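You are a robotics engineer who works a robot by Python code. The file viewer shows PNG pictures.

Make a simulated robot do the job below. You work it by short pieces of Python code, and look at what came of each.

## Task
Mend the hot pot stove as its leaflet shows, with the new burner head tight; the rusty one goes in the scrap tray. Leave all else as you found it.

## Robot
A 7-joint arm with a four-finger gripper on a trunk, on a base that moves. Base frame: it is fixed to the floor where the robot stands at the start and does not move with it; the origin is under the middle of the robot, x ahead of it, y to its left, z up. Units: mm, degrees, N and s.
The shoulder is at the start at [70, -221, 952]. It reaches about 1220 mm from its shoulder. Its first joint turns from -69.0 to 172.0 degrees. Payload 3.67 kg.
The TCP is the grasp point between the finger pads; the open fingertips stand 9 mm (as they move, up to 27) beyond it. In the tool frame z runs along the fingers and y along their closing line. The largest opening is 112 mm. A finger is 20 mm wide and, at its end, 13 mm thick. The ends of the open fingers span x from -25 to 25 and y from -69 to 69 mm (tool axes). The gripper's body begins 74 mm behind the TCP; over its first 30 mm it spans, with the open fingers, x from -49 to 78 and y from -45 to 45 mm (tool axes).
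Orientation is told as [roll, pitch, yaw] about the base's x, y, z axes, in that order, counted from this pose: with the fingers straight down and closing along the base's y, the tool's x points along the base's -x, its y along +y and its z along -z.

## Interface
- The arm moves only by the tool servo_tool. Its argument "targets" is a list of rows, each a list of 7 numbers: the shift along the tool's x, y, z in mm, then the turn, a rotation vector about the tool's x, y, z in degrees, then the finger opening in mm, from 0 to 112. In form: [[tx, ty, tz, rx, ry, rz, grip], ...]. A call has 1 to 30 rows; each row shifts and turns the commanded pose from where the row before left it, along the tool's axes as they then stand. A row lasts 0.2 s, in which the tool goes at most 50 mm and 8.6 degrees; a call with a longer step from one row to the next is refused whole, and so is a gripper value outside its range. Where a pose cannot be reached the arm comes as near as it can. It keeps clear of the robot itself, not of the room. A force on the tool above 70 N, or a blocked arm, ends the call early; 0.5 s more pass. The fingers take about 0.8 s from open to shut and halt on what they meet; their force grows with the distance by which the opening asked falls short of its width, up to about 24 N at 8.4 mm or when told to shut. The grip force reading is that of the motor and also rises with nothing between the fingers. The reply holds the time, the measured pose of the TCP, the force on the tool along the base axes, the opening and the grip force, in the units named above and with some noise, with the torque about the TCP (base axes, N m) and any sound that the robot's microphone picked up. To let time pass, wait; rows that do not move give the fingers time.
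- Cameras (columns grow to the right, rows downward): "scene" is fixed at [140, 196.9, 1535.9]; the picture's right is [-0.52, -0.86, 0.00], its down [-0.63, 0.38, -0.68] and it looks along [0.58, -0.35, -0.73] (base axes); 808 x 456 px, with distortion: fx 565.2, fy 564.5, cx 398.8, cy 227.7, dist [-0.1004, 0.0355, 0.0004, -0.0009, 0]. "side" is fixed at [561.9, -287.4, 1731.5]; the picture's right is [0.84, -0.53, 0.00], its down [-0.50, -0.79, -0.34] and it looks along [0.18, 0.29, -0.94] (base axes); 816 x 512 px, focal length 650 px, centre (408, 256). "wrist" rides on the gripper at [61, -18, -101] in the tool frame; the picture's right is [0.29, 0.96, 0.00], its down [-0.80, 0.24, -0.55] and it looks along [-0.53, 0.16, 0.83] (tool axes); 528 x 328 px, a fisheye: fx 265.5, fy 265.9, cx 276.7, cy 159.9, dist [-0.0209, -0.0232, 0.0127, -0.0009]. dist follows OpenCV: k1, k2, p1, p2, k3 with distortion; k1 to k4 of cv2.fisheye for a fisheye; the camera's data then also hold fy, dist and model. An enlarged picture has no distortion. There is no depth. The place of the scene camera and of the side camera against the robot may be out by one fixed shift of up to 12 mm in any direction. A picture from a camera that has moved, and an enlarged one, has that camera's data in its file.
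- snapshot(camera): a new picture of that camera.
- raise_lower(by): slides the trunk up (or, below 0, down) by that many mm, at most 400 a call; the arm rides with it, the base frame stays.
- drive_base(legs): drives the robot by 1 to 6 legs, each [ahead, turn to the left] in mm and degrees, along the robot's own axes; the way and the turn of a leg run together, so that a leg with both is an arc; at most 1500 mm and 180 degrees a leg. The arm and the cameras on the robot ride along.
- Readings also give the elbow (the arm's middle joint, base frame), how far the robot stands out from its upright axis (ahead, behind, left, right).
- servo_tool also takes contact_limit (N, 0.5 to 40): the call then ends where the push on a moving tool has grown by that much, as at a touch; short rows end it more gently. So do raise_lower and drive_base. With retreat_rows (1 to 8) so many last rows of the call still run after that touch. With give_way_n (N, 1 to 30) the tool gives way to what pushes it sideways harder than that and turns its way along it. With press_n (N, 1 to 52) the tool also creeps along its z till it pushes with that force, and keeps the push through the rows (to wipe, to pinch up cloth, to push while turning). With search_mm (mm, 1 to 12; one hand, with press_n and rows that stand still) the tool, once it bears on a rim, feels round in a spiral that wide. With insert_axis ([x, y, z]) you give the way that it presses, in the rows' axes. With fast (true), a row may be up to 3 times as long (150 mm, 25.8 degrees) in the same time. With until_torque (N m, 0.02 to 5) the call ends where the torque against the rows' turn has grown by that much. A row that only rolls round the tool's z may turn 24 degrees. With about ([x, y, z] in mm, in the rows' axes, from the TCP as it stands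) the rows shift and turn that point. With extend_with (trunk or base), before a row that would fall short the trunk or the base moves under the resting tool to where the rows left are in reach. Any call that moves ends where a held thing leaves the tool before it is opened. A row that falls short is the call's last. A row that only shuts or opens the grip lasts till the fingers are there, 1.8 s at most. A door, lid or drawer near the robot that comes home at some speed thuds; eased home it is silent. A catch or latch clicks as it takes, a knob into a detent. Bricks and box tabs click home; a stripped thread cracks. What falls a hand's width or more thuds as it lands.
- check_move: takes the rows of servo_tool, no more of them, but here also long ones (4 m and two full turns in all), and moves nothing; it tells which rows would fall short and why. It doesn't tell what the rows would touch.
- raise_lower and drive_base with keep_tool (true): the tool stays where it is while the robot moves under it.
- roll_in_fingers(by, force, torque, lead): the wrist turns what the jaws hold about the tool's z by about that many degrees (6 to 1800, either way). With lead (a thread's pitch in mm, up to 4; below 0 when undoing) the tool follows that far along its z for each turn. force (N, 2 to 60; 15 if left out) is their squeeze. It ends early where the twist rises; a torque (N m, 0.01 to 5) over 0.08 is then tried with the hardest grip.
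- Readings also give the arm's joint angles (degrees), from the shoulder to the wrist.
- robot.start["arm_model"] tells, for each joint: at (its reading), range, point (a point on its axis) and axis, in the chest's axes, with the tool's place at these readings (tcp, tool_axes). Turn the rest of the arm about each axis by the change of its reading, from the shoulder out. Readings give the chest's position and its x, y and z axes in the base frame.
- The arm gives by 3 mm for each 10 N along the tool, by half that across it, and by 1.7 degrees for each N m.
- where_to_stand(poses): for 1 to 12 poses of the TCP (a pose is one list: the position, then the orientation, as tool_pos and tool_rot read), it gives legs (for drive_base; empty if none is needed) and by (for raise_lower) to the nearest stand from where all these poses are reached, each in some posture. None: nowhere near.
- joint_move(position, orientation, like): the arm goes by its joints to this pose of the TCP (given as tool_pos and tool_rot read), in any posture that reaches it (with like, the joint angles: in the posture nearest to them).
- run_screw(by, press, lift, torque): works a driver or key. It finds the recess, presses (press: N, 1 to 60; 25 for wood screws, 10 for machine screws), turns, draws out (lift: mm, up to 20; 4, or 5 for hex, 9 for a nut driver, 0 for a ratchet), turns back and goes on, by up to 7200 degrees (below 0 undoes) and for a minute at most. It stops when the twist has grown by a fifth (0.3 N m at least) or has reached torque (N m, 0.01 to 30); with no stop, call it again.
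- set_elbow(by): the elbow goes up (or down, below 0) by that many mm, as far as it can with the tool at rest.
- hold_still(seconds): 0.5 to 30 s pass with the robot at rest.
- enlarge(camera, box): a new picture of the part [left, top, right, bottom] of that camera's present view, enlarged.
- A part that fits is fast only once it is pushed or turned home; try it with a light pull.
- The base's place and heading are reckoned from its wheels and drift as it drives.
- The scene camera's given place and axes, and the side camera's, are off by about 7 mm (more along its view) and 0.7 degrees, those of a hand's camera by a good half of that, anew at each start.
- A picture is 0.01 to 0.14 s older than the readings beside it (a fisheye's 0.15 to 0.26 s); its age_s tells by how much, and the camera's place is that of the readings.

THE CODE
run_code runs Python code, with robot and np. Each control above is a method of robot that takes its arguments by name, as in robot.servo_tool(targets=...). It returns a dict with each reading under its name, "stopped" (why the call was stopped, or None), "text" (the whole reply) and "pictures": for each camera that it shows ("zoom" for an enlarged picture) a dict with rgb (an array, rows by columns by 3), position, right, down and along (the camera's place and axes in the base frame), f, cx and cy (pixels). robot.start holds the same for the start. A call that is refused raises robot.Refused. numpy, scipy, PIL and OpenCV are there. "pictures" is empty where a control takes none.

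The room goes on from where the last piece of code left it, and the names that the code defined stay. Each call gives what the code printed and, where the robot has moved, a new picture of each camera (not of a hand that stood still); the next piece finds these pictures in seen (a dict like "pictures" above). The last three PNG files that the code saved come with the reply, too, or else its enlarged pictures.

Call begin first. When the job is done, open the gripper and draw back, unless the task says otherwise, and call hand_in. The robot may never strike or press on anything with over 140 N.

Request:
begin()

```text
The code runs in /workdir/runs/start0.
t: 0.0
tool_pos: [443.1, -457.5, 986.2]
tool_rot: [0.0, -0.2, 0.1]
contact_force: [-0.1, 0.0, 1.2]
torque: [-0.02, -0.01, -0.01]
opening: 112.2
grasp_force: 0.1
joint angles: [169.6, -13.2, -43.5, 127.4, 20.4, -55.6, -54.3]
elbow: [187.1, -127.2, 1453.2]
trunk travel left (down, up): [-400.0, 440.0]
robot x, y, heading: [0.3, 3.2, -0.1]
stands out: [508.0, 280.0, 300.0, 536.0]
chest position: [0.3, -0.8, 952.6]
chest axes: [[1.0, 0.0, -0.0001], [0.0, 1.0, 0.0003], [0.0001, -0.0003, 1.0]]
at 0 s; pictures: scene, wrist, side
```

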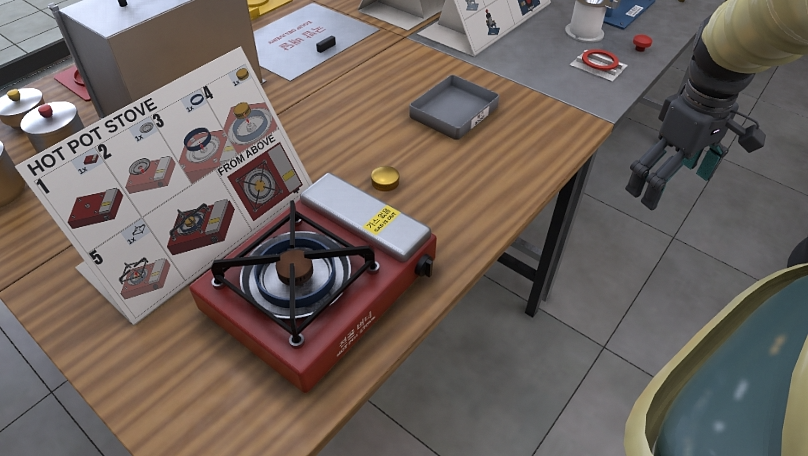

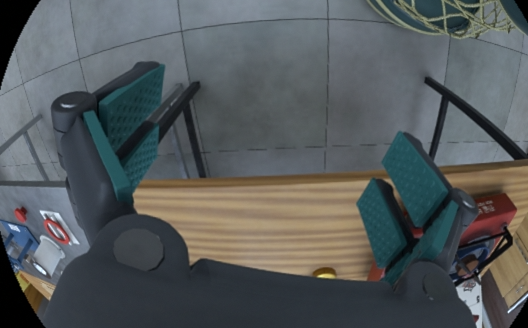

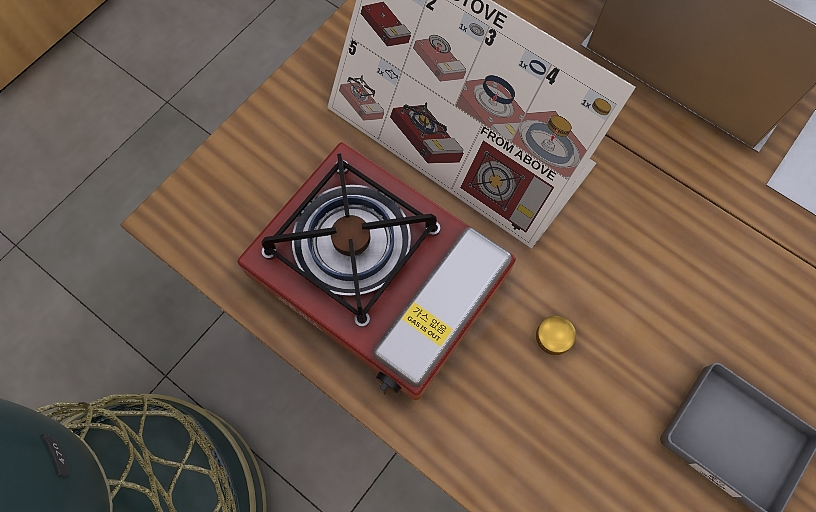

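```python
from PIL import Image
import cv2
print(robot.start.keys())
print(robot.start['arm_model'])
def save(p,name):
    Image.fromarray(np.asarray(p['rgb']).astype(np.uint8)).save(name)
r=robot.enlarge(camera='scene',box=[10,40,320,330]); save(r['pictures']['zoom'],'a.png')
print({k:v for k,v in r['pictures']['zoom'].items() if k!='rgb'}, r['pictures']['zoom']['rgb'].shape)
r=robot.enlarge(camera='side',box=[320,0,640,250]); save(r['pictures']['zoom'],'b.png')
r=robot.enlarge(camera='side',box=[230,130,530,410]); save(r['pictures']['zoom'],'c.png')
```

```text
dict_keys(['stopped', 'text', 't', 'tool_pos', 'tool_rot', 'contact_force', 'torque', 'opening', 'grasp_force', 'joint angles', 'elbow', 'trunk travel left (down, up)', 'robot x, y, heading', 'stands out', 'chest position', 'chest axes', 'pictures', 'arm_model'])
{'at': [169.6, -13.22, -43.45, 127.41, 20.37, -55.62, -54.28], 'range': [[-66.0, 170.0], [-23.0, 147.0], [-147.0, 147.0], [2.0, 144.0], [-164.0, 164.0], [-115.0, 115.0], [-172.0, 172.0]], 'point': [[69.9, -135.9, 0.1], [69.9, -221.2, 0.2], [97.3, -185.5, 149.5], [188.4, -126.6, 498.9], [284.2, -237.9, 440.8], [441.8, -456.8, 257.1], [441.9, -456.9, 202.1]], 'axis': [[0.0, -1.0, 0.0003], [0.9836, -0.0001, -0.1805], [0.1757, 0.229, 0.9574], [0.6465, 0.7066, -0.2876], [0.483, -0.6709, -0.5627], [-0.8116, -0.5841, -0.0001], [0.0015, -0.0019, -1.0]], 'slides': [False, False, False, False, False, False, False], 'tcp': [442.2, -457.3, 35.6], 'tool_axes': [[-1.0, -0.0003, -0.0015], [-0.0003, 1.0, -0.0019], [0.0015, -0.0019, -1.0]]}
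{'position': array([ 140. ,  196.9, 1535.9]), 'right': array([-0.5152, -0.8571,  0.    ]), 'down': array([-0.6296,  0.3785, -0.6785]), 'along': array([ 0.5816, -0.3496, -0.7346]), 'f': 844.6, 'cx': 654.6, 'cy': 295.4, 'age_s': 0.043} (455, 808, 3)
at 0 s; pictures: a.png, b.png, c.png
```

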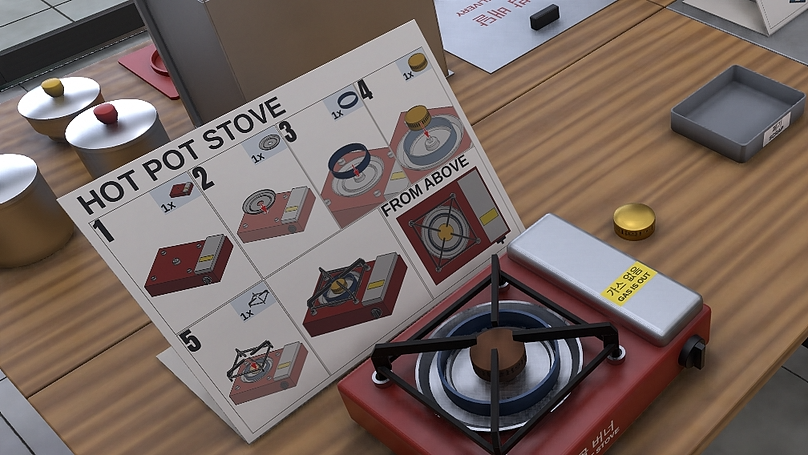

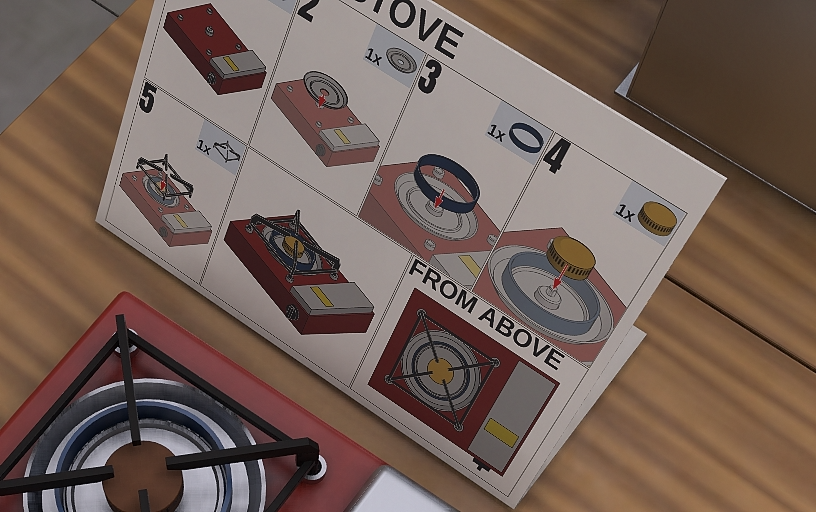

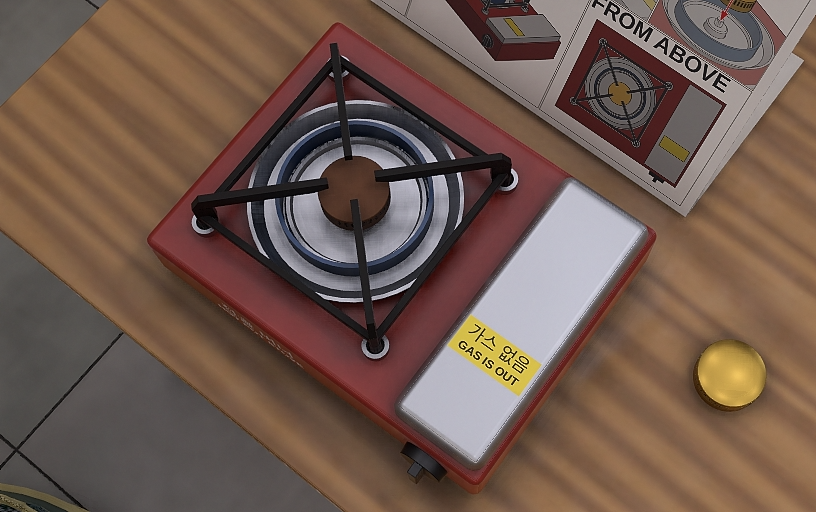

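```python
r=robot.enlarge(camera='side',box=[450,50,630,180]); save(r['pictures']['zoom'],'a.png')
r=robot.enlarge(camera='side',box=[330,60,570,230]); save(r['pictures']['zoom'],'b.png')
r=robot.enlarge(camera='scene',box=[195,195,395,355]); save(r['pictures']['zoom'],'c.png')
```

```text
at 0 s; pictures: a.png, b.png, c.png
```

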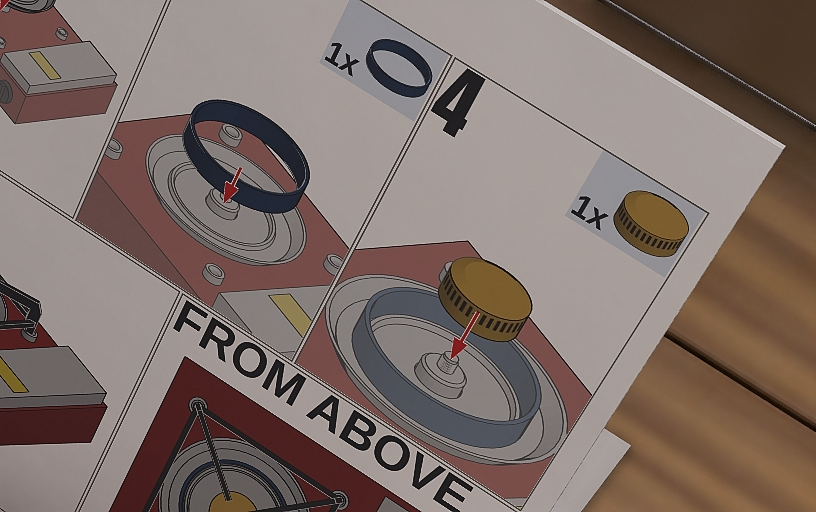

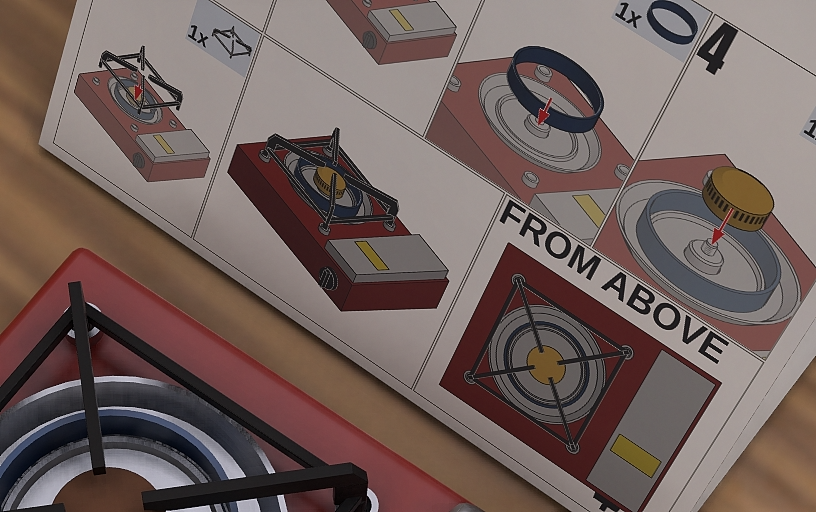

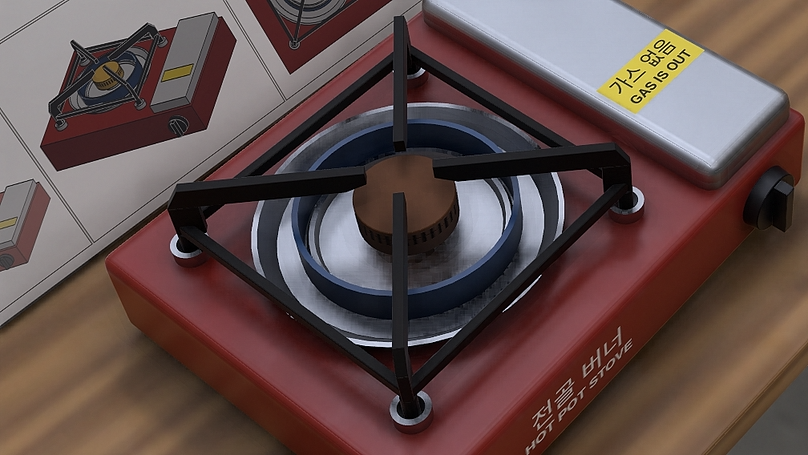

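```python
from scipy.spatial.transform import Rotation as Rot
def ray(p,u,v):
    d=p.get('dist',None); m=p.get('model',None)
    fx=p['f']; fy=p.get('fy',fx)
    if d is not None and len(d):
        K=np.array([[fx,0,p['cx']],[0,fy,p['cy']],[0,0,1.]])
        pt=np.array([[[u,v]]],float)
        if len(d)==4: x,y=cv2.fisheye.undistortPoints(pt,K,np.array(d,float))[0,0]
        else: x,y=cv2.undistortPoints(pt,K,np.array(d,float))[0,0]
    else:
        x=(u-p['cx'])/fx; y=(v-p['cy'])/fy
    w=np.array(p['along'])+x*np.array(p['right'])+y*np.array(p['down'])
    return np.array(p['position'],float), w/np.linalg.norm(w)
def tri(*rays):
    A=np.zeros((3,3));b=np.zeros(3)
    for o,d in rays:
        M=np.eye(3)-np.outer(d,d);A+=M;b+=M@o
    X=np.linalg.solve(A,b)
    return X,[round(float(np.linalg.norm(np.cross(X-o,d))),1) for o,d in rays]
def onz(p,u,v,z):
    o,d=ray(p,u,v); return o+d*(z-o[2])/d[2]
def proj(p,X):
    X=np.atleast_2d(np.array(X,float))-np.array(p['position'])
    c=np.stack([X@p['right'],X@p['down'],X@p['along']],1)
    fx=p['f']; fy=p.get('fy',fx); d=p.get('dist',None)
    K=np.array([[fx,0,p['cx']],[0,fy,p['cy']],[0,0,1.]])
    if d is not None and len(d)==4:
        return cv2.fisheye.projectPoints(c[None],np.zeros(3),np.zeros(3),K,np.array(d,float))[0][0]
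    return cv2.projectPoints(c,np.zeros(3),np.zeros(3),K,np.array(d if d is not None else [0,0,0,0,0],float))[0][:,0]
np.set_printoptions(precision=1,suppress=True)
for k,p in robot.start['pictures'].items(): print(k,{a:b for a,b in p.items() if a!='rgb'})
Z={}
def zoom(cam,box,name):
    r=robot.enlarge(camera=cam,box=box); p=r['pictures']['zoom']; Z[name]=p; save(p,name+'.png'); return p
zoom('side',[240,135,460,340],'s1')
zoom('scene',[195,195,395,355],'c1')
zoom('side',[500,290,816,512],'s2')
```

```text
scene {'position': array([ 140. ,  196.9, 1535.9]), 'right': array([-0.5, -0.9,  0. ]), 'down': array([-0.6,  0.4, -0.7]), 'along': array([ 0.6, -0.3, -0.7]), 'f': 565.2, 'cx': 398.8, 'cy': 227.7, 'fy': 564.5, 'dist': array([-0.1,  0. ,  0. , -0. ,  0. ]), 'model': 'radial', 'age_s': 0.043}
wrist {'position': array([ 381.2, -476.2, 1087.7]), 'right': array([-0.3,  1. , -0. ]), 'down': array([0.8, 0.2, 0.6]), 'along': array([ 0.5,  0.2, -0.8]), 'f': 265.5, 'cx': 276.7, 'cy': 159.9, 'fy': 265.9, 'dist': array([-0., -0.,  0., -0.]), 'model': 'fisheye', 'age_s': 0.196}
side {'position': array([ 561.9, -287.4, 1731.5]), 'right': array([ 0.8, -0.5,  0. ]), 'down': array([-0.5, -0.8, -0.3]), 'along': array([ 0.2,  0.3, -0.9]), 'f': 650.5, 'cx': 408.0, 'cy': 256.0, 'age_s': 0.027}
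at 0 s; pictures: s1.png, c1.png, s2.png
```

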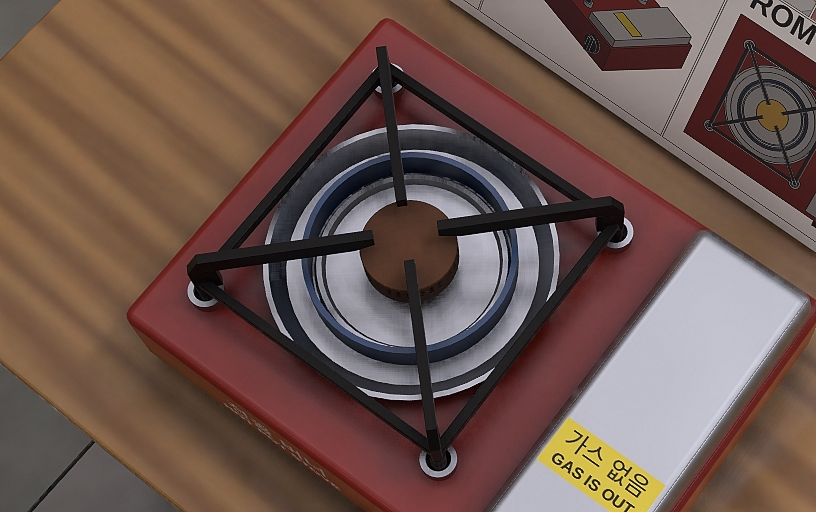

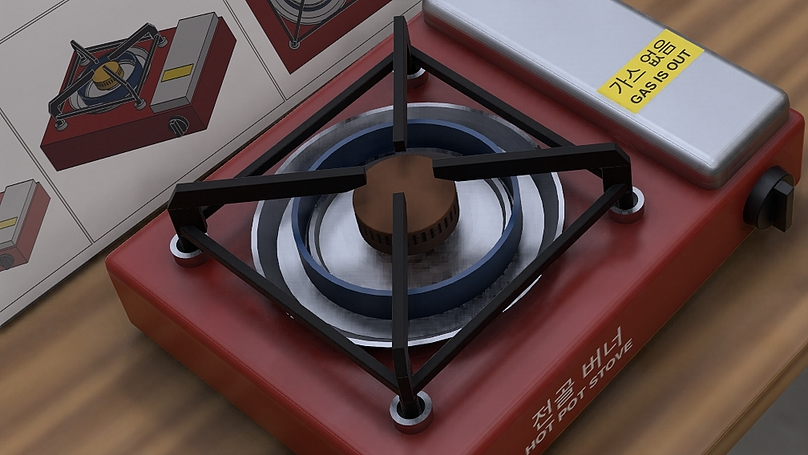

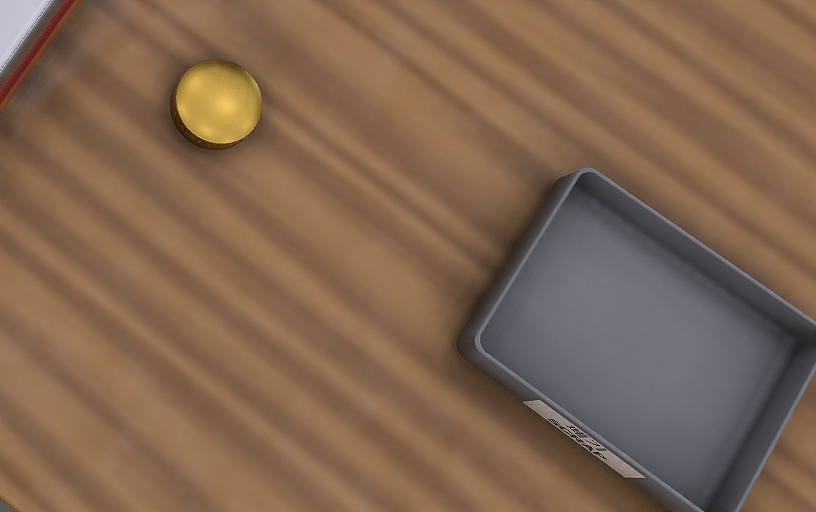

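```python
s1,c1=Z['s1'],Z['c1']
pts={'sockA':((438,460),(627,201)),'sockB':((205,292),(411,408)),'sockC':((390,80),(187,246)),'sockD':((618,233),(412,66)),
'head':((409,245),(404,192)),
'tipA':((409,261),(433,163)),'tipB':((372,234),(398,194)),'tipC':((402,201),(365,170)),'tipD':((440,224),(400,141)),
'outA':((432,431),(615,146)),'outB':((196,258),(400,349)),'outC':((381,47),(177,186)),'outD':((611,200),(399,17)),
}
for k,(a,b) in pts.items():
    print(k,*tri(ray(s1,*a),ray(c1,*b)))
S=robot.start['pictures']['side']; C=robot.start['pictures']['scene']
print('new',*tri(ray(Z['s2'],218,101),ray(C,385,175)))
print('tablecorner',*tri(ray(S,122,224),ray(C,165,495)))
print('leaflet top R',*tri(ray(S,635,87),ray(C,241,47)))
print('leaflet bot R',*tri(ray(S,532,246),ray(C,315,190)))
print('leaflet bot L',*tri(ray(S,328,107),ray(C,135,323)))
print('tray',*tri(ray(S,716,363),ray(C,452,75)), *tri(ray(S,667,436),ray(C,409,105)))
print('tray',*tri(ray(S,716,363),ray(C,409,105)), *tri(ray(S,667,436),ray(C,459,128)))
```

```text
sockA [632.6 -56.9 846.4] [4.0, 4.0]
sockB [569.9 100.9 849.8] [4.5, 4.5]
sockC [730.2 164.1 844.9] [3.4, 3.4]
sockD [792.3   3.9 845.3] [2.7, 2.7]
head [681.   53.1 873. ] [3.6, 3.6]
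tipA [673.3  36.5 894.8] [3.8, 3.8]
tipB [663.8  61.2 894.7] [3.4, 3.4]
tipC [688.1  69.5 894.4] [3.3, 3.3]
tipD [698.6  45.7 893.7] [2.5, 2.5]
outA [634.8 -53.1 893.1] [4.5, 4.5]
outB [573.9  99.5 896.9] [3.0, 3.0]
outC [726.4 158.5 897.1] [2.8, 2.8]
outD [787.7   7.4 892.3] [2.6, 2.6]
new [ 871.4 -214.8  780.6] [3.7, 3.7]
tablecorner [425.4 290.4 855.5] [42.6, 42.6]
leaflet top R [1066.9  -31.1 1025.8] [0.0, 0.0]
leaflet bot R [926.7 -80.8 762.2] [0.5, 0.5]
leaflet bot L [777.4 307.  779.7] [0.9, 0.9]
tray [ 939.9 -379.   934.4] [26.3, 26.3] [ 920.3 -363.3  856.7] [57.8, 57.8]
tray [1037.8 -374.   791. ] [3.9, 3.9] [ 907.  -416.   796.5] [1.4, 1.4]
at 0 s; pictures: none, as the robot has not moved
```

```python
def topmap(p,z,xr,yr,s=1.0):
    xs=np.arange(xr[1],xr[0],-1/s); ys=np.arange(yr[1],yr[0],-1/s)
    Xg,Yg=np.meshgrid(xs,ys,indexing='ij')
    P=np.stack([Xg.ravel(),Yg.ravel(),np.full(Xg.size,z)],1)
    uv=proj(p,P).reshape(len(xs),len(ys),2).astype(np.float32)
    im=cv2.remap(np.asarray(p['rgb']).astype(np.uint8),uv[...,0],uv[...,1],cv2.INTER_LINEAR)
    return im
def grid(im,xr,yr,s,step=100):
    im=im.copy()
    for x in range(int(np.ceil(xr[0]/step))*step,int(xr[1]),step):
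        r=int((xr[1]-x)*s); cv2.line(im,(0,r),(im.shape[1],r),(0,255,0),1); cv2.putText(im,str(x),(2,r-2),0,0.4,(255,255,0),1)
    for y in range(int(np.ceil(yr[0]/step))*step,int(yr[1]),step):
        c=int((yr[1]-y)*s); cv2.line(im,(c,0),(c,im.shape[0]),(0,255,0),1); cv2.putText(im,str(y),(c+2,12),0,0.4,(255,255,0),1)
    return im
xr=(400,1200);yr=(-800,500)
Image.fromarray(grid(topmap(S,765,xr,yr,0.8),xr,yr,0.8)).save('a.png')
Image.fromarray(grid(topmap(C,765,xr,yr,0.8),xr,yr,0.8)).save('b.png')
zoom('scene',[590,70,790,220],'g')
```

```text
at 0 s; pictures: a.png, b.png, g.png
```

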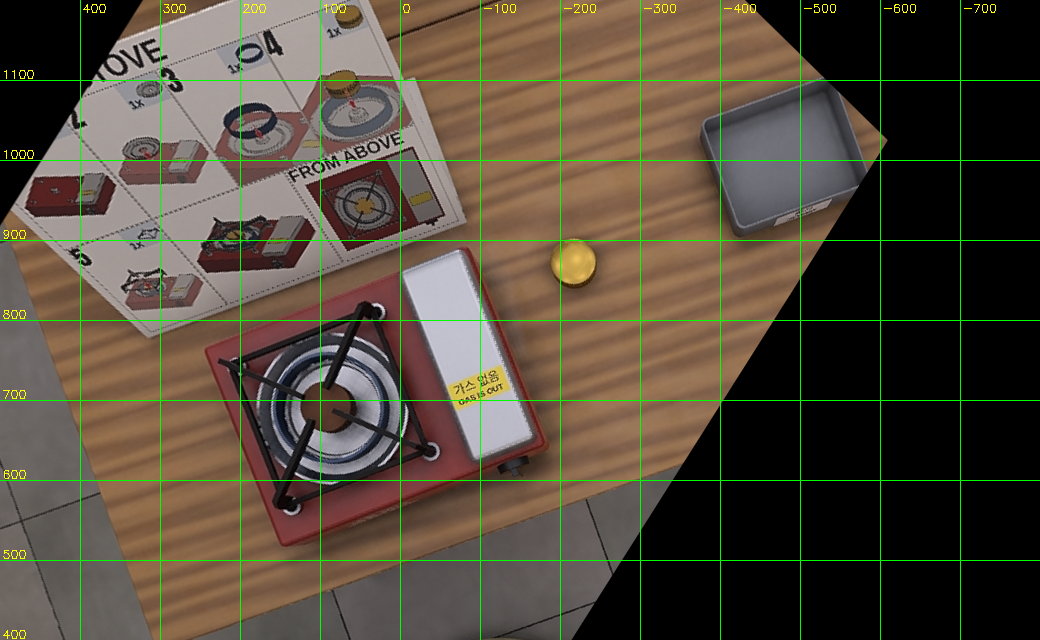

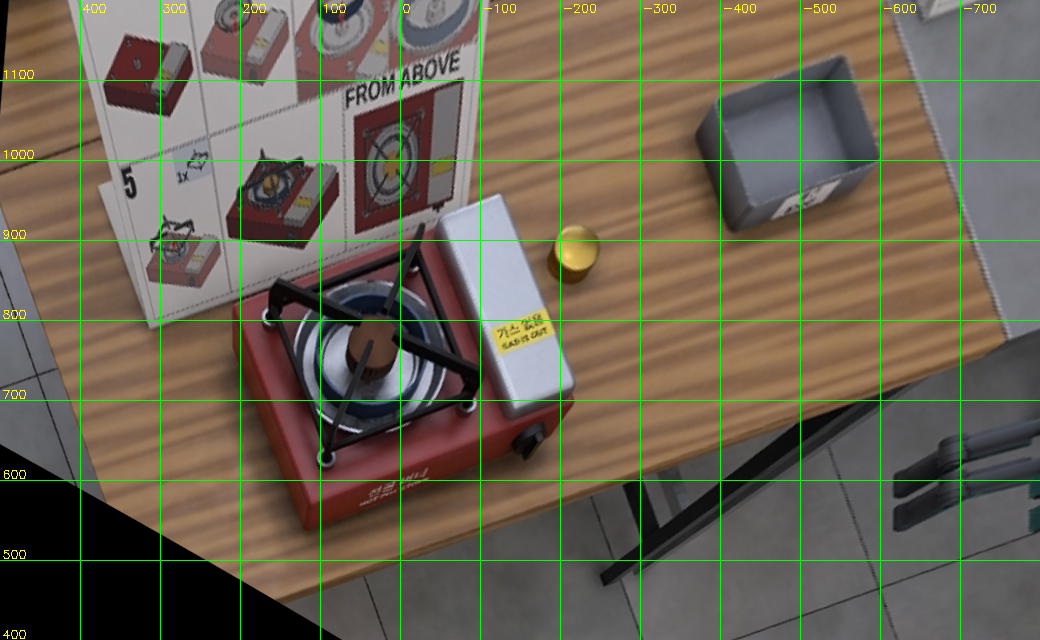

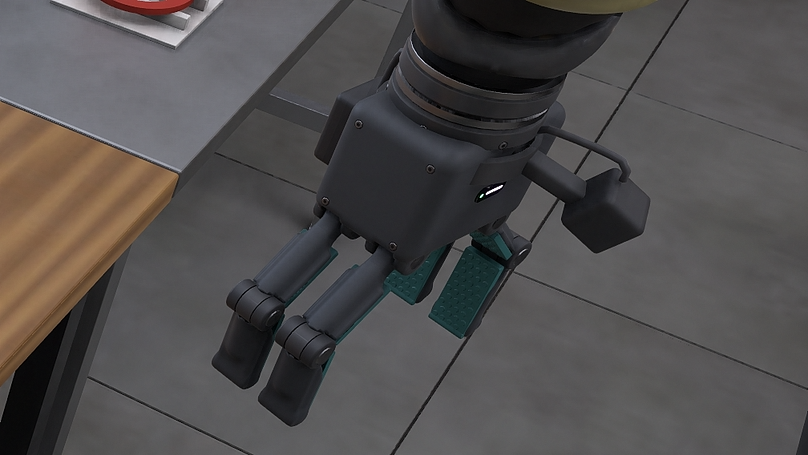

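```python
R0=np.diag([-1.,1,-1])
def Rm(rot): return Rot.from_euler('xyz',rot,degrees=True).as_matrix()@R0
st={'r':robot.start,'grip':112}
def upd(r):
    st['r']=r; return r
def cur(): return np.array(st['r']['tool_pos'],float), Rm(st['r']['tool_rot'])
def rows_to(pos,rot,grip=None,step=30,ang=7,p0=None,Ra=None):
    p,R=cur()
    if p0 is not None: p,R=np.array(p0,float),Ra
    if grip is None: grip=st['grip']
    R1=Rm(rot) if np.ndim(rot)==1 else rot
    rv=Rot.from_matrix(R.T@R1).as_rotvec(degrees=True)
    d=np.array(pos,float)-p
    n=max(1,int(np.ceil(max(np.linalg.norm(d)/step,np.linalg.norm(rv)/ang))))
    rows=[];Rk=R.copy();dR=Rot.from_rotvec(rv/n,degrees=True).as_matrix()
    for i in range(n):
        rows.append([*map(float,Rk.T@d/n),*map(float,rv/n),float(grip)]);Rk=Rk@dR
    return rows
def show(r):
    print('t',r['t'],'pos',r['tool_pos'],'rot',r['tool_rot'],'F',r['contact_force'],'T',r['torque'],'open',r['opening'],'gf',r['grasp_force'],'stop',r['stopped'])
def goto(pos,rot,grip=None,step=30,ang=7,quiet=False,**kw):
    rows=rows_to(pos,rot,grip,step,ang)
    if grip is not None: st['grip']=grip
    for i in range(0,len(rows),30):
        r=upd(robot.servo_tool(targets=rows[i:i+30],**kw))
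        if r['stopped']: break
    if not quiet: show(r)
    return r
def chk(pos,rot):
    r=robot.check_move(targets=rows_to(pos,rot,step=100,ang=20)); print(r['text'])
chk([660,40,1020],[0,0,0])
chk([660,40,1020],[0,0,21])
chk([660,40,900],[0,0,66])
chk([660,40,900],[0,0,-24])
chk([980,-470,820],[0,0,21])
print(robot.where_to_stand(poses=[[681,53,870,0,0,21],[980,-470,820,0,0,21],[871,-215,780,0,0,21],[760,-360,810,0,0,21]])['text'])
```

```text
would fall short: row 1, 2, 3, 4, 5, 6 (row 1: the arm would meet the robot's body; short by 58.0 mm and 0.0 degrees; another posture of the arm reaches the last pose; with extend_with the robot looks for a place from which the rows are in reach)
would fall short: row 1, 2, 3, 4, 5, 6 (row 1: the arm would meet the robot's body; short by 58.0 mm and 2.0 degrees; another posture of the arm reaches the last pose; with extend_with the robot looks for a place from which the rows are in reach)
would fall short: row 1, 2, 3, 4, 5, 6 (row 1: the arm would meet the robot's body; short by 46.0 mm and 5.0 degrees; another posture of the arm reaches the last pose; with extend_with the robot looks for a place from which the rows are in reach)
would fall short: row 1, 2, 3, 4, 5, 6 (row 1: the arm would meet the robot's body; short by 46.0 mm and 2.0 degrees; another posture of the arm reaches the last pose; with extend_with the robot looks for a place from which the rows are in reach)
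every row is in reach
legs: [[150.0, 0.0]]
by: 0.0
at 0 s; pictures: scene, wrist, side
```

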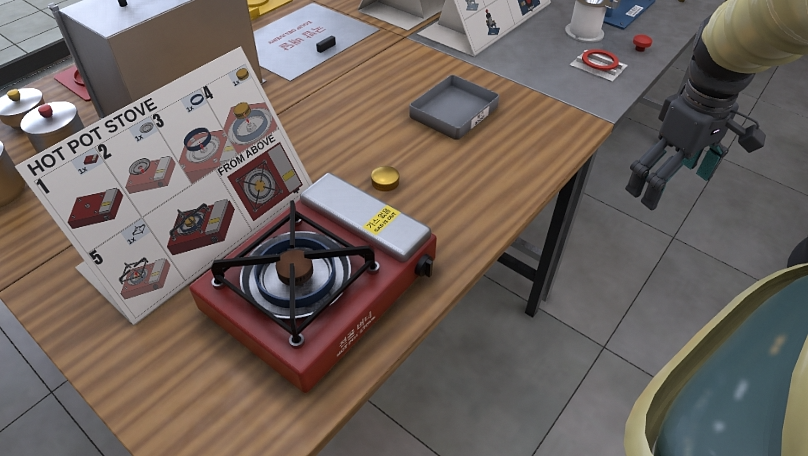

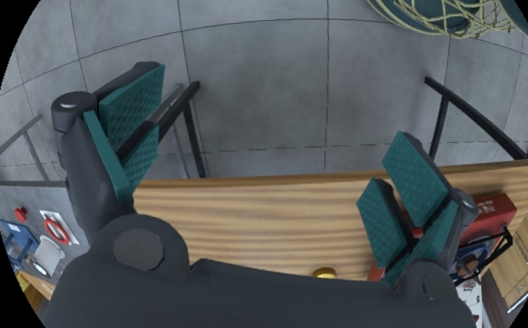

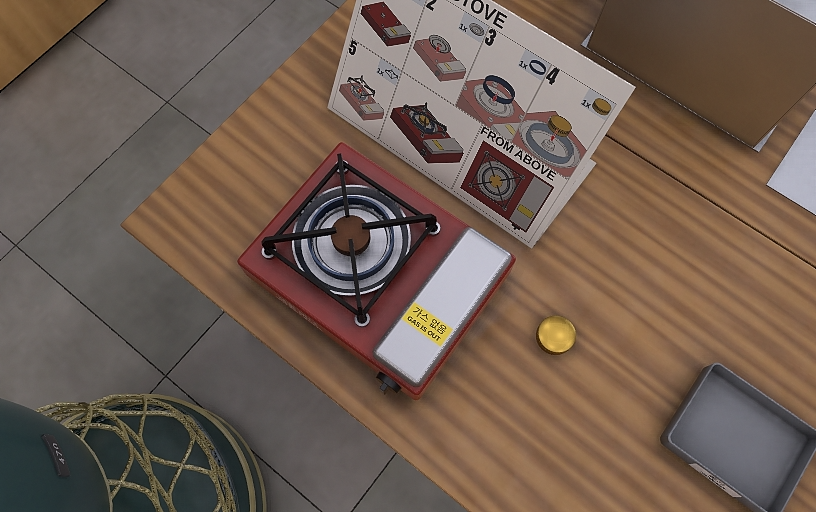

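```python
def chkpath(wps):
    p,R=cur(); rows=[]
    for pos,rot in wps:
        rows+=rows_to(pos,rot,step=90,ang=20,p0=p,Ra=R); p=np.array(pos,float);R=Rm(rot)
    r=robot.check_move(targets=rows); print(len(rows),r['text'])
chkpath([([750,-450,1020],[0,0,0]),([750,-200,1020],[0,0,21]),([680,50,1020],[0,0,21]),([680,50,870],[0,0,21])])
chkpath([([750,-450,1020],[0,0,0]),([750,-200,1020],[0,0,21]),([680,50,1020],[0,0,66]),([680,50,870],[0,0,66])])
chkpath([([750,-450,1020],[0,0,0]),([750,-200,1020],[0,0,21]),([680,50,1020],[0,0,-24]),([680,50,870],[0,0,-24])])
```

```text
12 every row is in reach
12 every row is in reach
12 every row is in reach
at 0 s; pictures: scene, wrist, side
```

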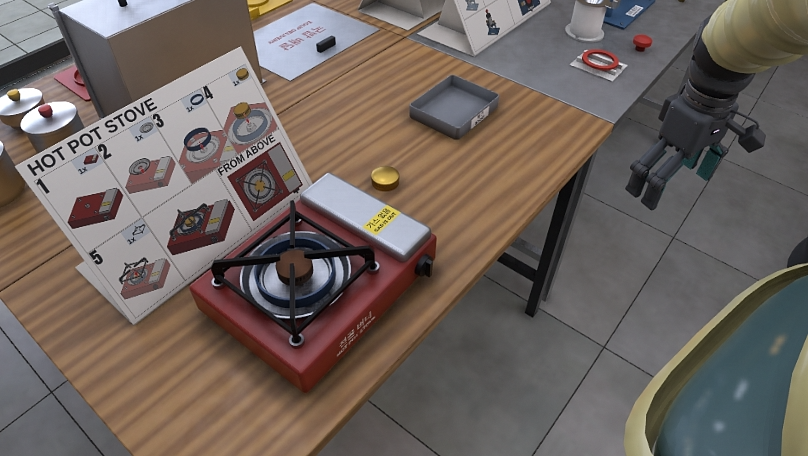

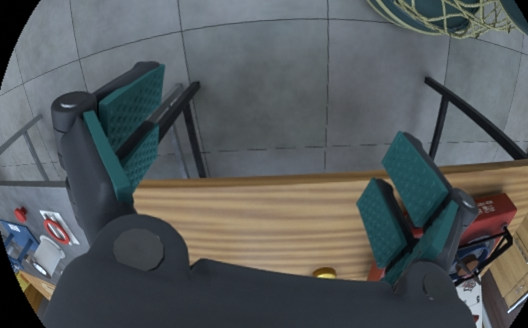

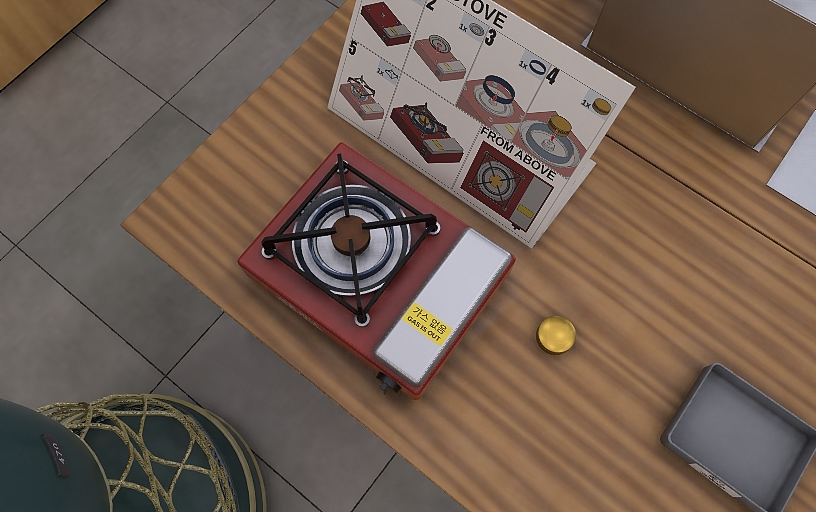

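```python
goto([750,-450,1020],[0,0,0])
r=goto([850,-225,930],[0,0,0])
print(r['text'])
```

```text
t 2.7 pos [749.3, -450.6, 1019.1] rot [0.1, 0.1, 0.0] F [-0.6, 0.3, -0.4] T [-0.02, -0.01, -0.02] open 112.2 gf 0.0 stop None
t 5.0 pos [851.0, -224.8, 930.3] rot [-0.1, 0.0, 0.0] F [0.6, 0.0, 0.6] T [0.0, 0.01, 0.01] open 112.2 gf 0.1 stop None
t: 5.0
tool_pos: [851.0, -224.8, 930.3]
tool_rot: [-0.1, 0.0, 0.0]
contact_force: [0.6, 0.0, 0.6]
torque: [0.0, 0.01, 0.01]
opening: 112.2
grasp_force: 0.1
joint angles: [141.6, -12.0, -15.6, 81.4, 20.9, -64.2, -14.6]
elbow: [414.6, -125.1, 1329.2]
joints allow a turn about the tool's z of: [20.0, -200.0]
trunk travel left (down, up): [-400.0, 440.0]
robot x, y, heading: [0.3, 3.2, -0.1]
stands out: [910.0, 280.0, 300.0, 303.0]
chest position: [0.3, -0.6, 952.3]
chest axes: [[1.0, -0.0002, -0.0001], [0.0002, 1.0, 0.0001], [0.0001, -0.0001, 1.0]]
at 5 s; pictures: scene, wrist, side
```

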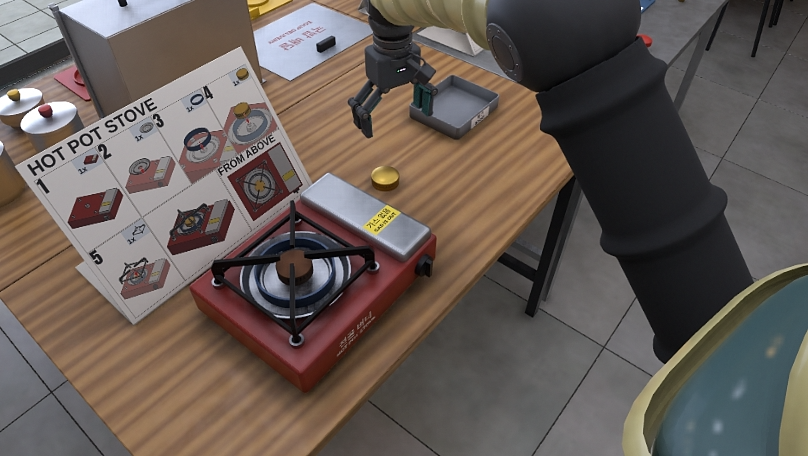

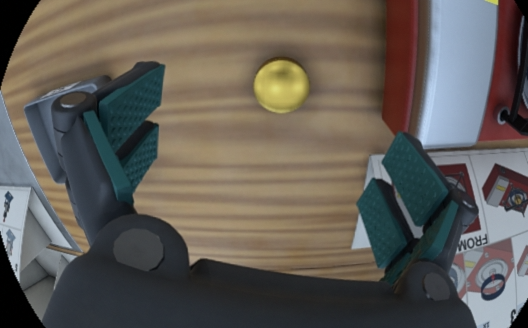

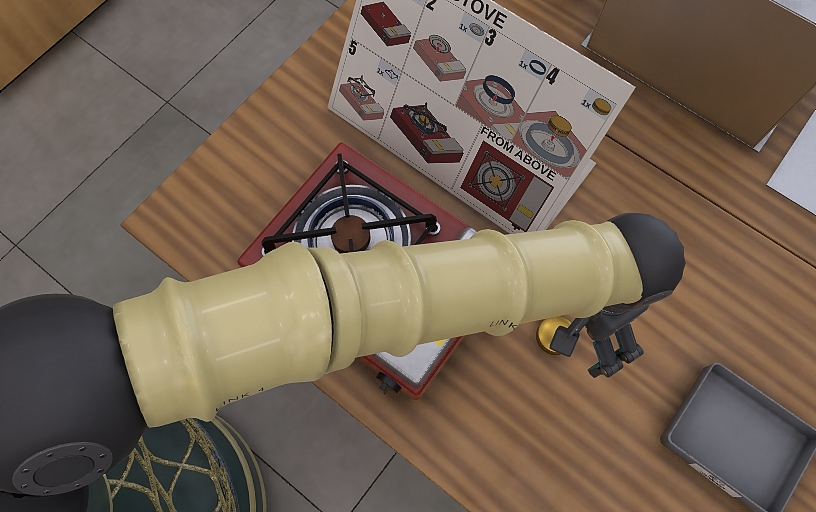

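```python
W={}
def wsnap(name,scale=2):
    r=robot.snapshot(camera='wrist'); p=r['pictures']['wrist']; W[name]=p
    Image.fromarray(np.asarray(p['rgb']).astype(np.uint8)).resize((528*scale,328*scale),Image.LANCZOS).save(name+'.png'); return p
robot.hold_still(seconds=0.5)
zoom('wrist',[202,35,362,135],'n1')
goto([860,-225,860],[0,0,0]); robot.hold_still(seconds=0.5)
p=wsnap('w1'); uv=proj(p,[871,-215,781])[0]; print(uv)
zoom('wrist',[int(uv[0]-80),int(uv[1]-50),int(uv[0]+80),int(uv[1]+50)],'n2')
goto([860,-225,900],[0,0,0])
r=goto([871,-260,900],[0,0,90]); robot.hold_still(seconds=0.5)
p=robot.snapshot(camera='wrist')['pictures']['wrist']; uv=proj(p,[871,-215,781])[0]; print(uv)
zoom('wrist',[int(uv[0]-80),int(uv[1]-50),int(uv[0]+80),int(uv[1]+50)],'n3')
save(Z['n1'],'n1.png');save(Z['n2'],'n2.png');save(Z['n3'],'n3.png')
print(r['text'])
```

```text
t 6.5 pos [860.8, -226.4, 861.9] rot [0.1, 0.0, 0.0] F [-0.1, 0.2, 0.4] T [0.01, -0.02, -0.03] open 112.2 gf 0.1 stop None
[285.7 110.4]
t 7.8 pos [858.8, -226.7, 896.9] rot [0.0, -0.1, 0.0] F [0.2, 0.5, -0.2] T [0.0, 0.0, 0.0] open 112.2 gf 0.0 stop None
t 10.8 pos [870.4, -257.2, 901.0] rot [0.1, 0.4, 89.8] F [-0.2, -0.3, 1.1] T [-0.02, 0.01, 0.02] open 112.2 gf 0.0 stop None
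[263.6 122.5]
t: 10.8
tool_pos: [870.4, -257.2, 901.0]
tool_rot: [0.1, 0.4, 89.8]
contact_force: [-0.2, -0.3, 1.1]
torque: [-0.02, 0.01, 0.02]
opening: 112.2
grasp_force: 0.0
joint angles: [139.7, 5.2, 2.8, 78.8, -7.1, -61.3, -87.6]
elbow: [431.6, -266.6, 1324.3]
joints allow a turn about the tool's z of: [140.0, -110.0]
trunk travel left (down, up): [-400.0, 440.0]
robot x, y, heading: [0.3, 3.2, -0.1]
stands out: [949.0, 280.0, 300.0, 344.0]
chest position: [-0.8, -0.4, 952.0]
chest axes: [[1.0, 0.0, -0.0001], [0.0, 1.0, 0.0001], [0.0001, -0.0001, 1.0]]
at 11 s; pictures: scene, wrist, side, n1.png, n2.png, n3.png
```

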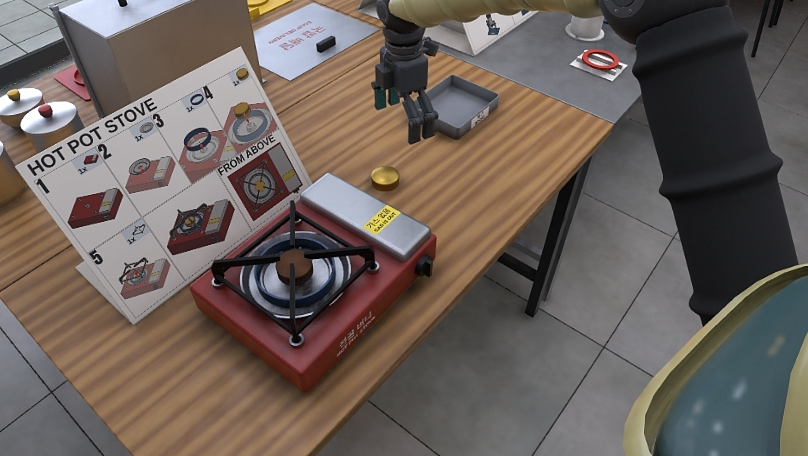

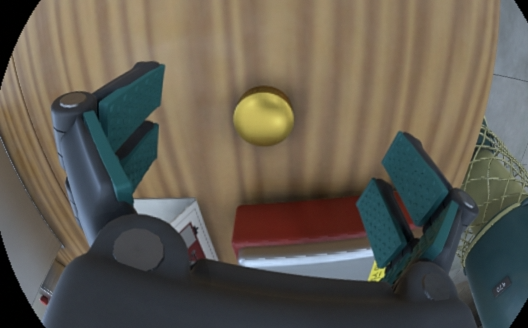

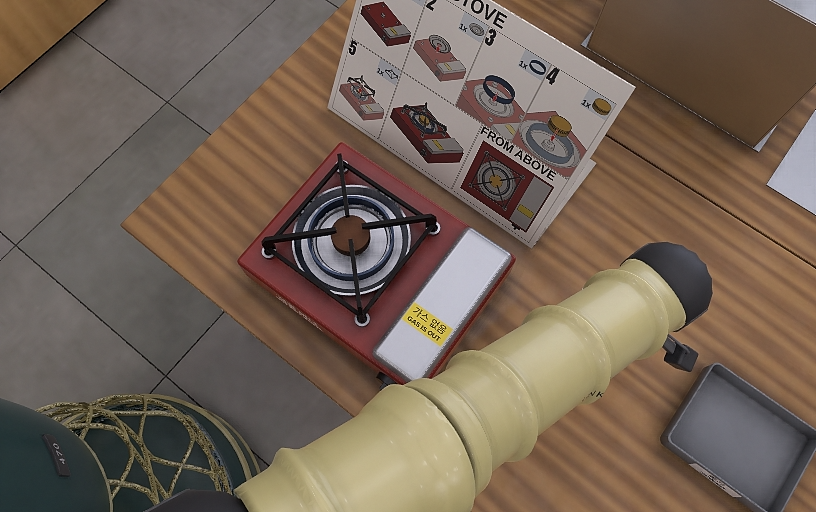

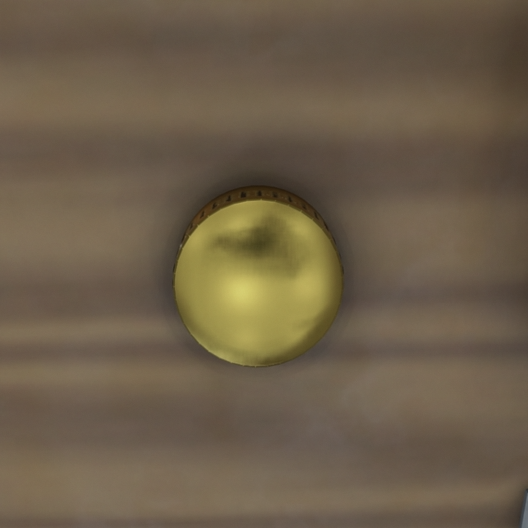

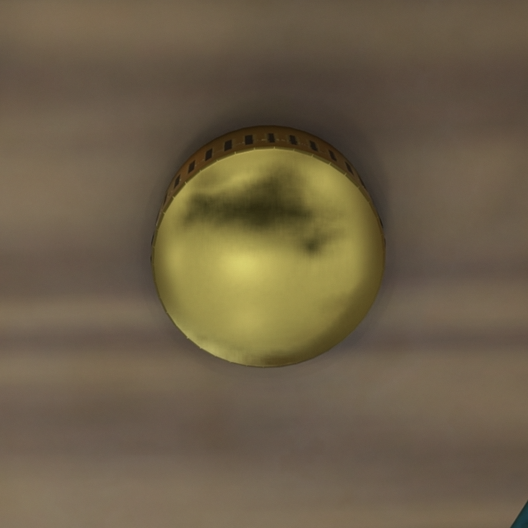

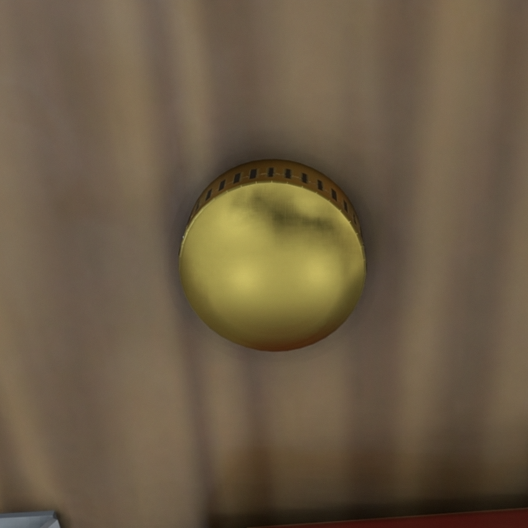

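```python
from scipy.optimize import least_squares
def fitcirc(obs,x0):
    def res(x):
        out=[]
        for p,uvs in obs:
            for u,v in uvs:
                P=onz(p,u,v,x[2]); out.append(np.hypot(*(P[:2]-x[:2]))-x[3])
        return out
    s=least_squares(res,x0); return s.x, np.round(s.fun,1)
obs=[(Z['n1'],[(174.5,285),(342,285),(258,200),(258,366.5)]),(Z['n2'],[(152,260),(385,258),(268,148),(268,367)]),(Z['n3'],[(179,265),(366.5,265),(272,181),(274,351.5)])]
print(fitcirc(obs,[871,-215,781,25]))
r=upd(robot.hold_still(seconds=0.5));show(r)
goto([760,-200,1000],[0,0,66])
r=goto([670,30,980],[0,0,66]);
r=upd(robot.hold_still(seconds=0.5));show(r)
wsnap('w2');print(r['text'])
```

```text
(array([ 870.1, -213.3,  773.6,   28.6]), array([-0.2, -0.4,  0.5, -0.9,  0.3,  0.2, -0.3,  0.3,  0.6, -0.1, -0.2,
        0.1]))
t 11.8 pos [870.6, -257.4, 900.7] rot [0.1, 0.4, 89.6] F [0.2, -0.7, -0.2] T [-0.01, 0.01, 0.0] open 112.2 gf 0.0 stop None
t 14.0 pos [760.7, -199.0, 1003.2] rot [0.3, -0.4, 66.3] F [0.0, 0.7, -0.1] T [-0.03, -0.01, -0.02] open 112.2 gf 0.1 stop None
t 16.9 pos [667.3, 29.3, 979.2] rot [0.2, 0.1, 66.1] F [-0.1, 0.9, -0.1] T [-0.01, 0.03, 0.0] open 112.2 gf 0.0 stop None
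t 17.4 pos [667.3, 29.0, 979.5] rot [0.2, 0.1, 66.1] F [0.2, 0.1, 0.3] T [0.0, -0.01, -0.01] open 112.2 gf 0.0 stop None
t: 17.4
tool_pos: [667.3, 29.0, 979.5]
tool_rot: [0.2, 0.1, 66.1]
contact_force: [0.2, 0.1, 0.3]
mean force: [0.35, -0.34, -0.29]
torque: [0.0, -0.01, -0.01]
opening: 112.2
grasp_force: 0.0
joint angles: [160.5, -8.5, 20.9, 100.8, 0.6, -58.2, -43.9]
elbow: [273.6, -130.7, 1424.0]
trunk travel left (down, up): [-400.0, 440.0]
robot x, y, heading: [0.3, 3.2, -0.1]
stands out: [748.0, 280.0, 300.0, 300.0]
chest position: [0.4, -0.6, 951.9]
chest axes: [[1.0, 0.0, -0.0001], [0.0, 1.0, 0.0002], [0.0001, -0.0002, 1.0]]
at 17 s; pictures: scene, wrist, side, w2.png
```

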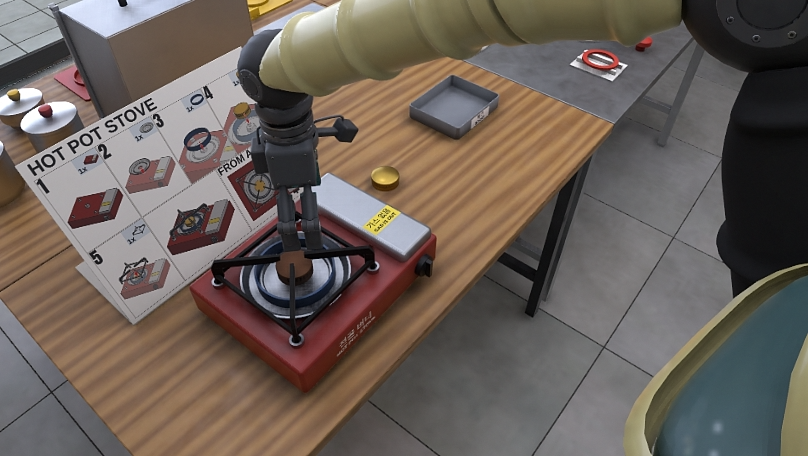

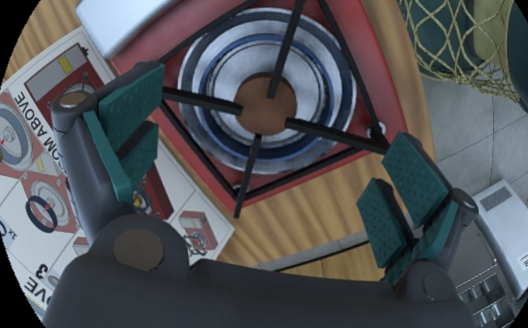

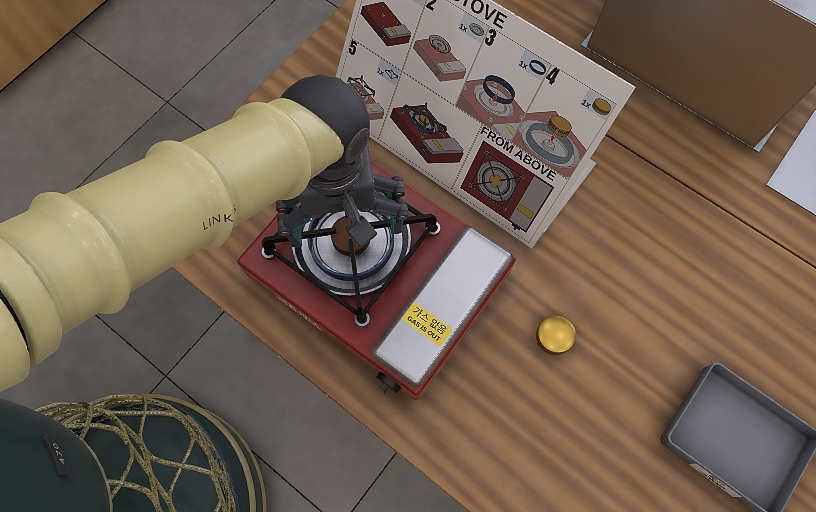

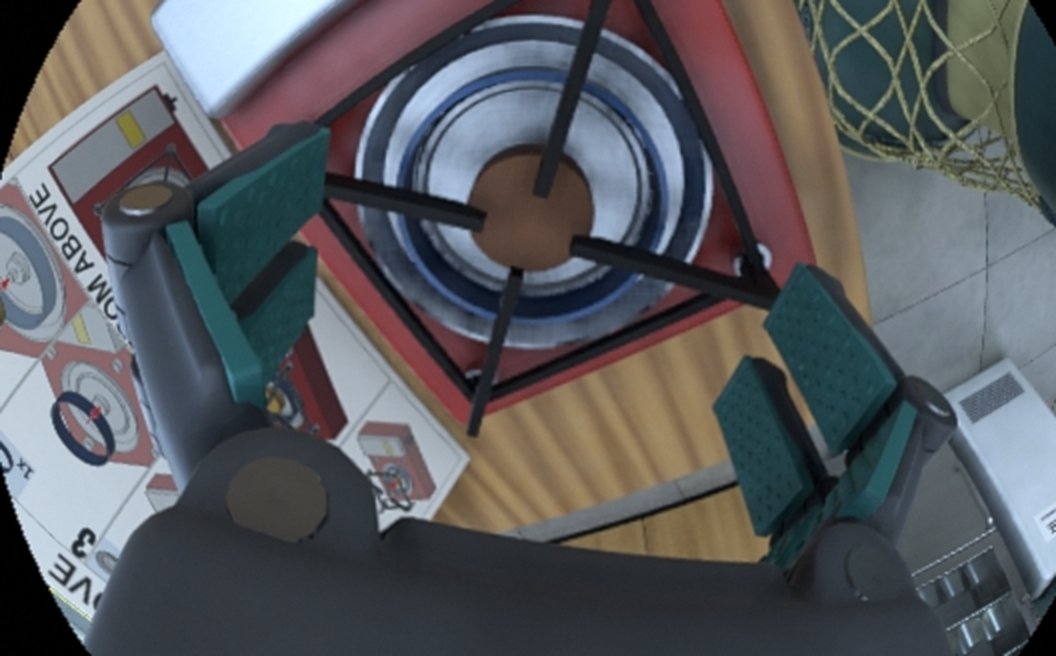

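```python
st['cmd']=cur()
def sync(): st['cmd']=cur()
def goto(pos,rot,grip=None,step=30,ang=7,quiet=False,settle=0,**kw):
    p0,Ra=st['cmd']
    rows=rows_to(pos,rot,grip,step,ang,p0=p0,Ra=Ra)
    if grip is not None: st['grip']=grip
    rows+= [[0,0,0,0,0,0,float(st['grip'])]]*settle
    for i in range(0,len(rows),30):
        r=upd(robot.servo_tool(targets=rows[i:i+30],**kw))
        if r['stopped']: break
    if r['stopped']: sync()
    else: st['cmd']=(np.array(pos,float),Rm(rot) if np.ndim(rot)==1 else rot)
    if not quiet: show(r)
    return r
def wz(X,name,h=80):
    p=robot.snapshot(camera='wrist')['pictures']['wrist']; W[name]=p; uv=proj(p,X)[0]
    u=int(np.clip(uv[0],h,528-h)); v=int(np.clip(uv[1],h,328-h))
    q=zoom('wrist',[u-h,v-h,u+h,v+h],name)
    Image.fromarray(np.asarray(q['rgb']).astype(np.uint8)).resize((1056,1056),Image.LANCZOS).save(name+'.png')
    return q
goto([675,40,950],[0,0,66],settle=3); wz([681,53,880],'h1',70)
goto([693,48,950],[0,0,156],settle=3); wz([681,53,880],'h2',70)
r=goto([668,53,950],[0,0,10],settle=3); wz([681,53,880],'h3',70)
print(r['text'])
```

```text
t 18.5 pos [675.0, 39.9, 948.8] rot [-0.5, 0.3, 66.1] F [-0.9, 0.8, 0.1] T [-0.01, 0.02, -0.01] open 112.2 gf 0.0 stop None
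t 21.8 pos [695.7, 46.8, 946.6] rot [0.1, 0.2, 156.0] F [-0.3, -0.2, 0.0] T [-0.04, 0.0, 0.02] open 112.2 gf 0.1 stop None
t 26.7 pos [669.6, 51.8, 946.3] rot [-0.2, -0.2, 9.8] F [-0.1, 0.5, -0.3] T [0.02, 0.0, 0.0] open 112.2 gf 0.0 stop None
t: 26.7
tool_pos: [669.6, 51.8, 946.3]
tool_rot: [-0.2, -0.2, 9.8]
contact_force: [-0.1, 0.5, -0.3]
mean force: [0.42, -0.06, 0.05]
torque: [0.02, 0.0, 0.0]
opening: 112.2
grasp_force: 0.0
joint angles: [157.8, -9.1, 23.4, 100.9, -1.6, -55.3, 16.1]
elbow: [292.1, -127.5, 1412.0]
joints allow a turn about the tool's z of: [30.0, -230.0]
trunk travel left (down, up): [-400.0, 440.0]
robot x, y, heading: [0.3, 3.2, -0.1]
stands out: [736.0, 280.0, 300.0, 300.0]
chest position: [0.5, -0.7, 952.2]
chest axes: [[1.0, 0.0, -0.0002], [0.0, 1.0, 0.0004], [0.0002, -0.0004, 1.0]]
at 27 s; pictures: scene, wrist, side, h1.png, h2.png, h3.png
```

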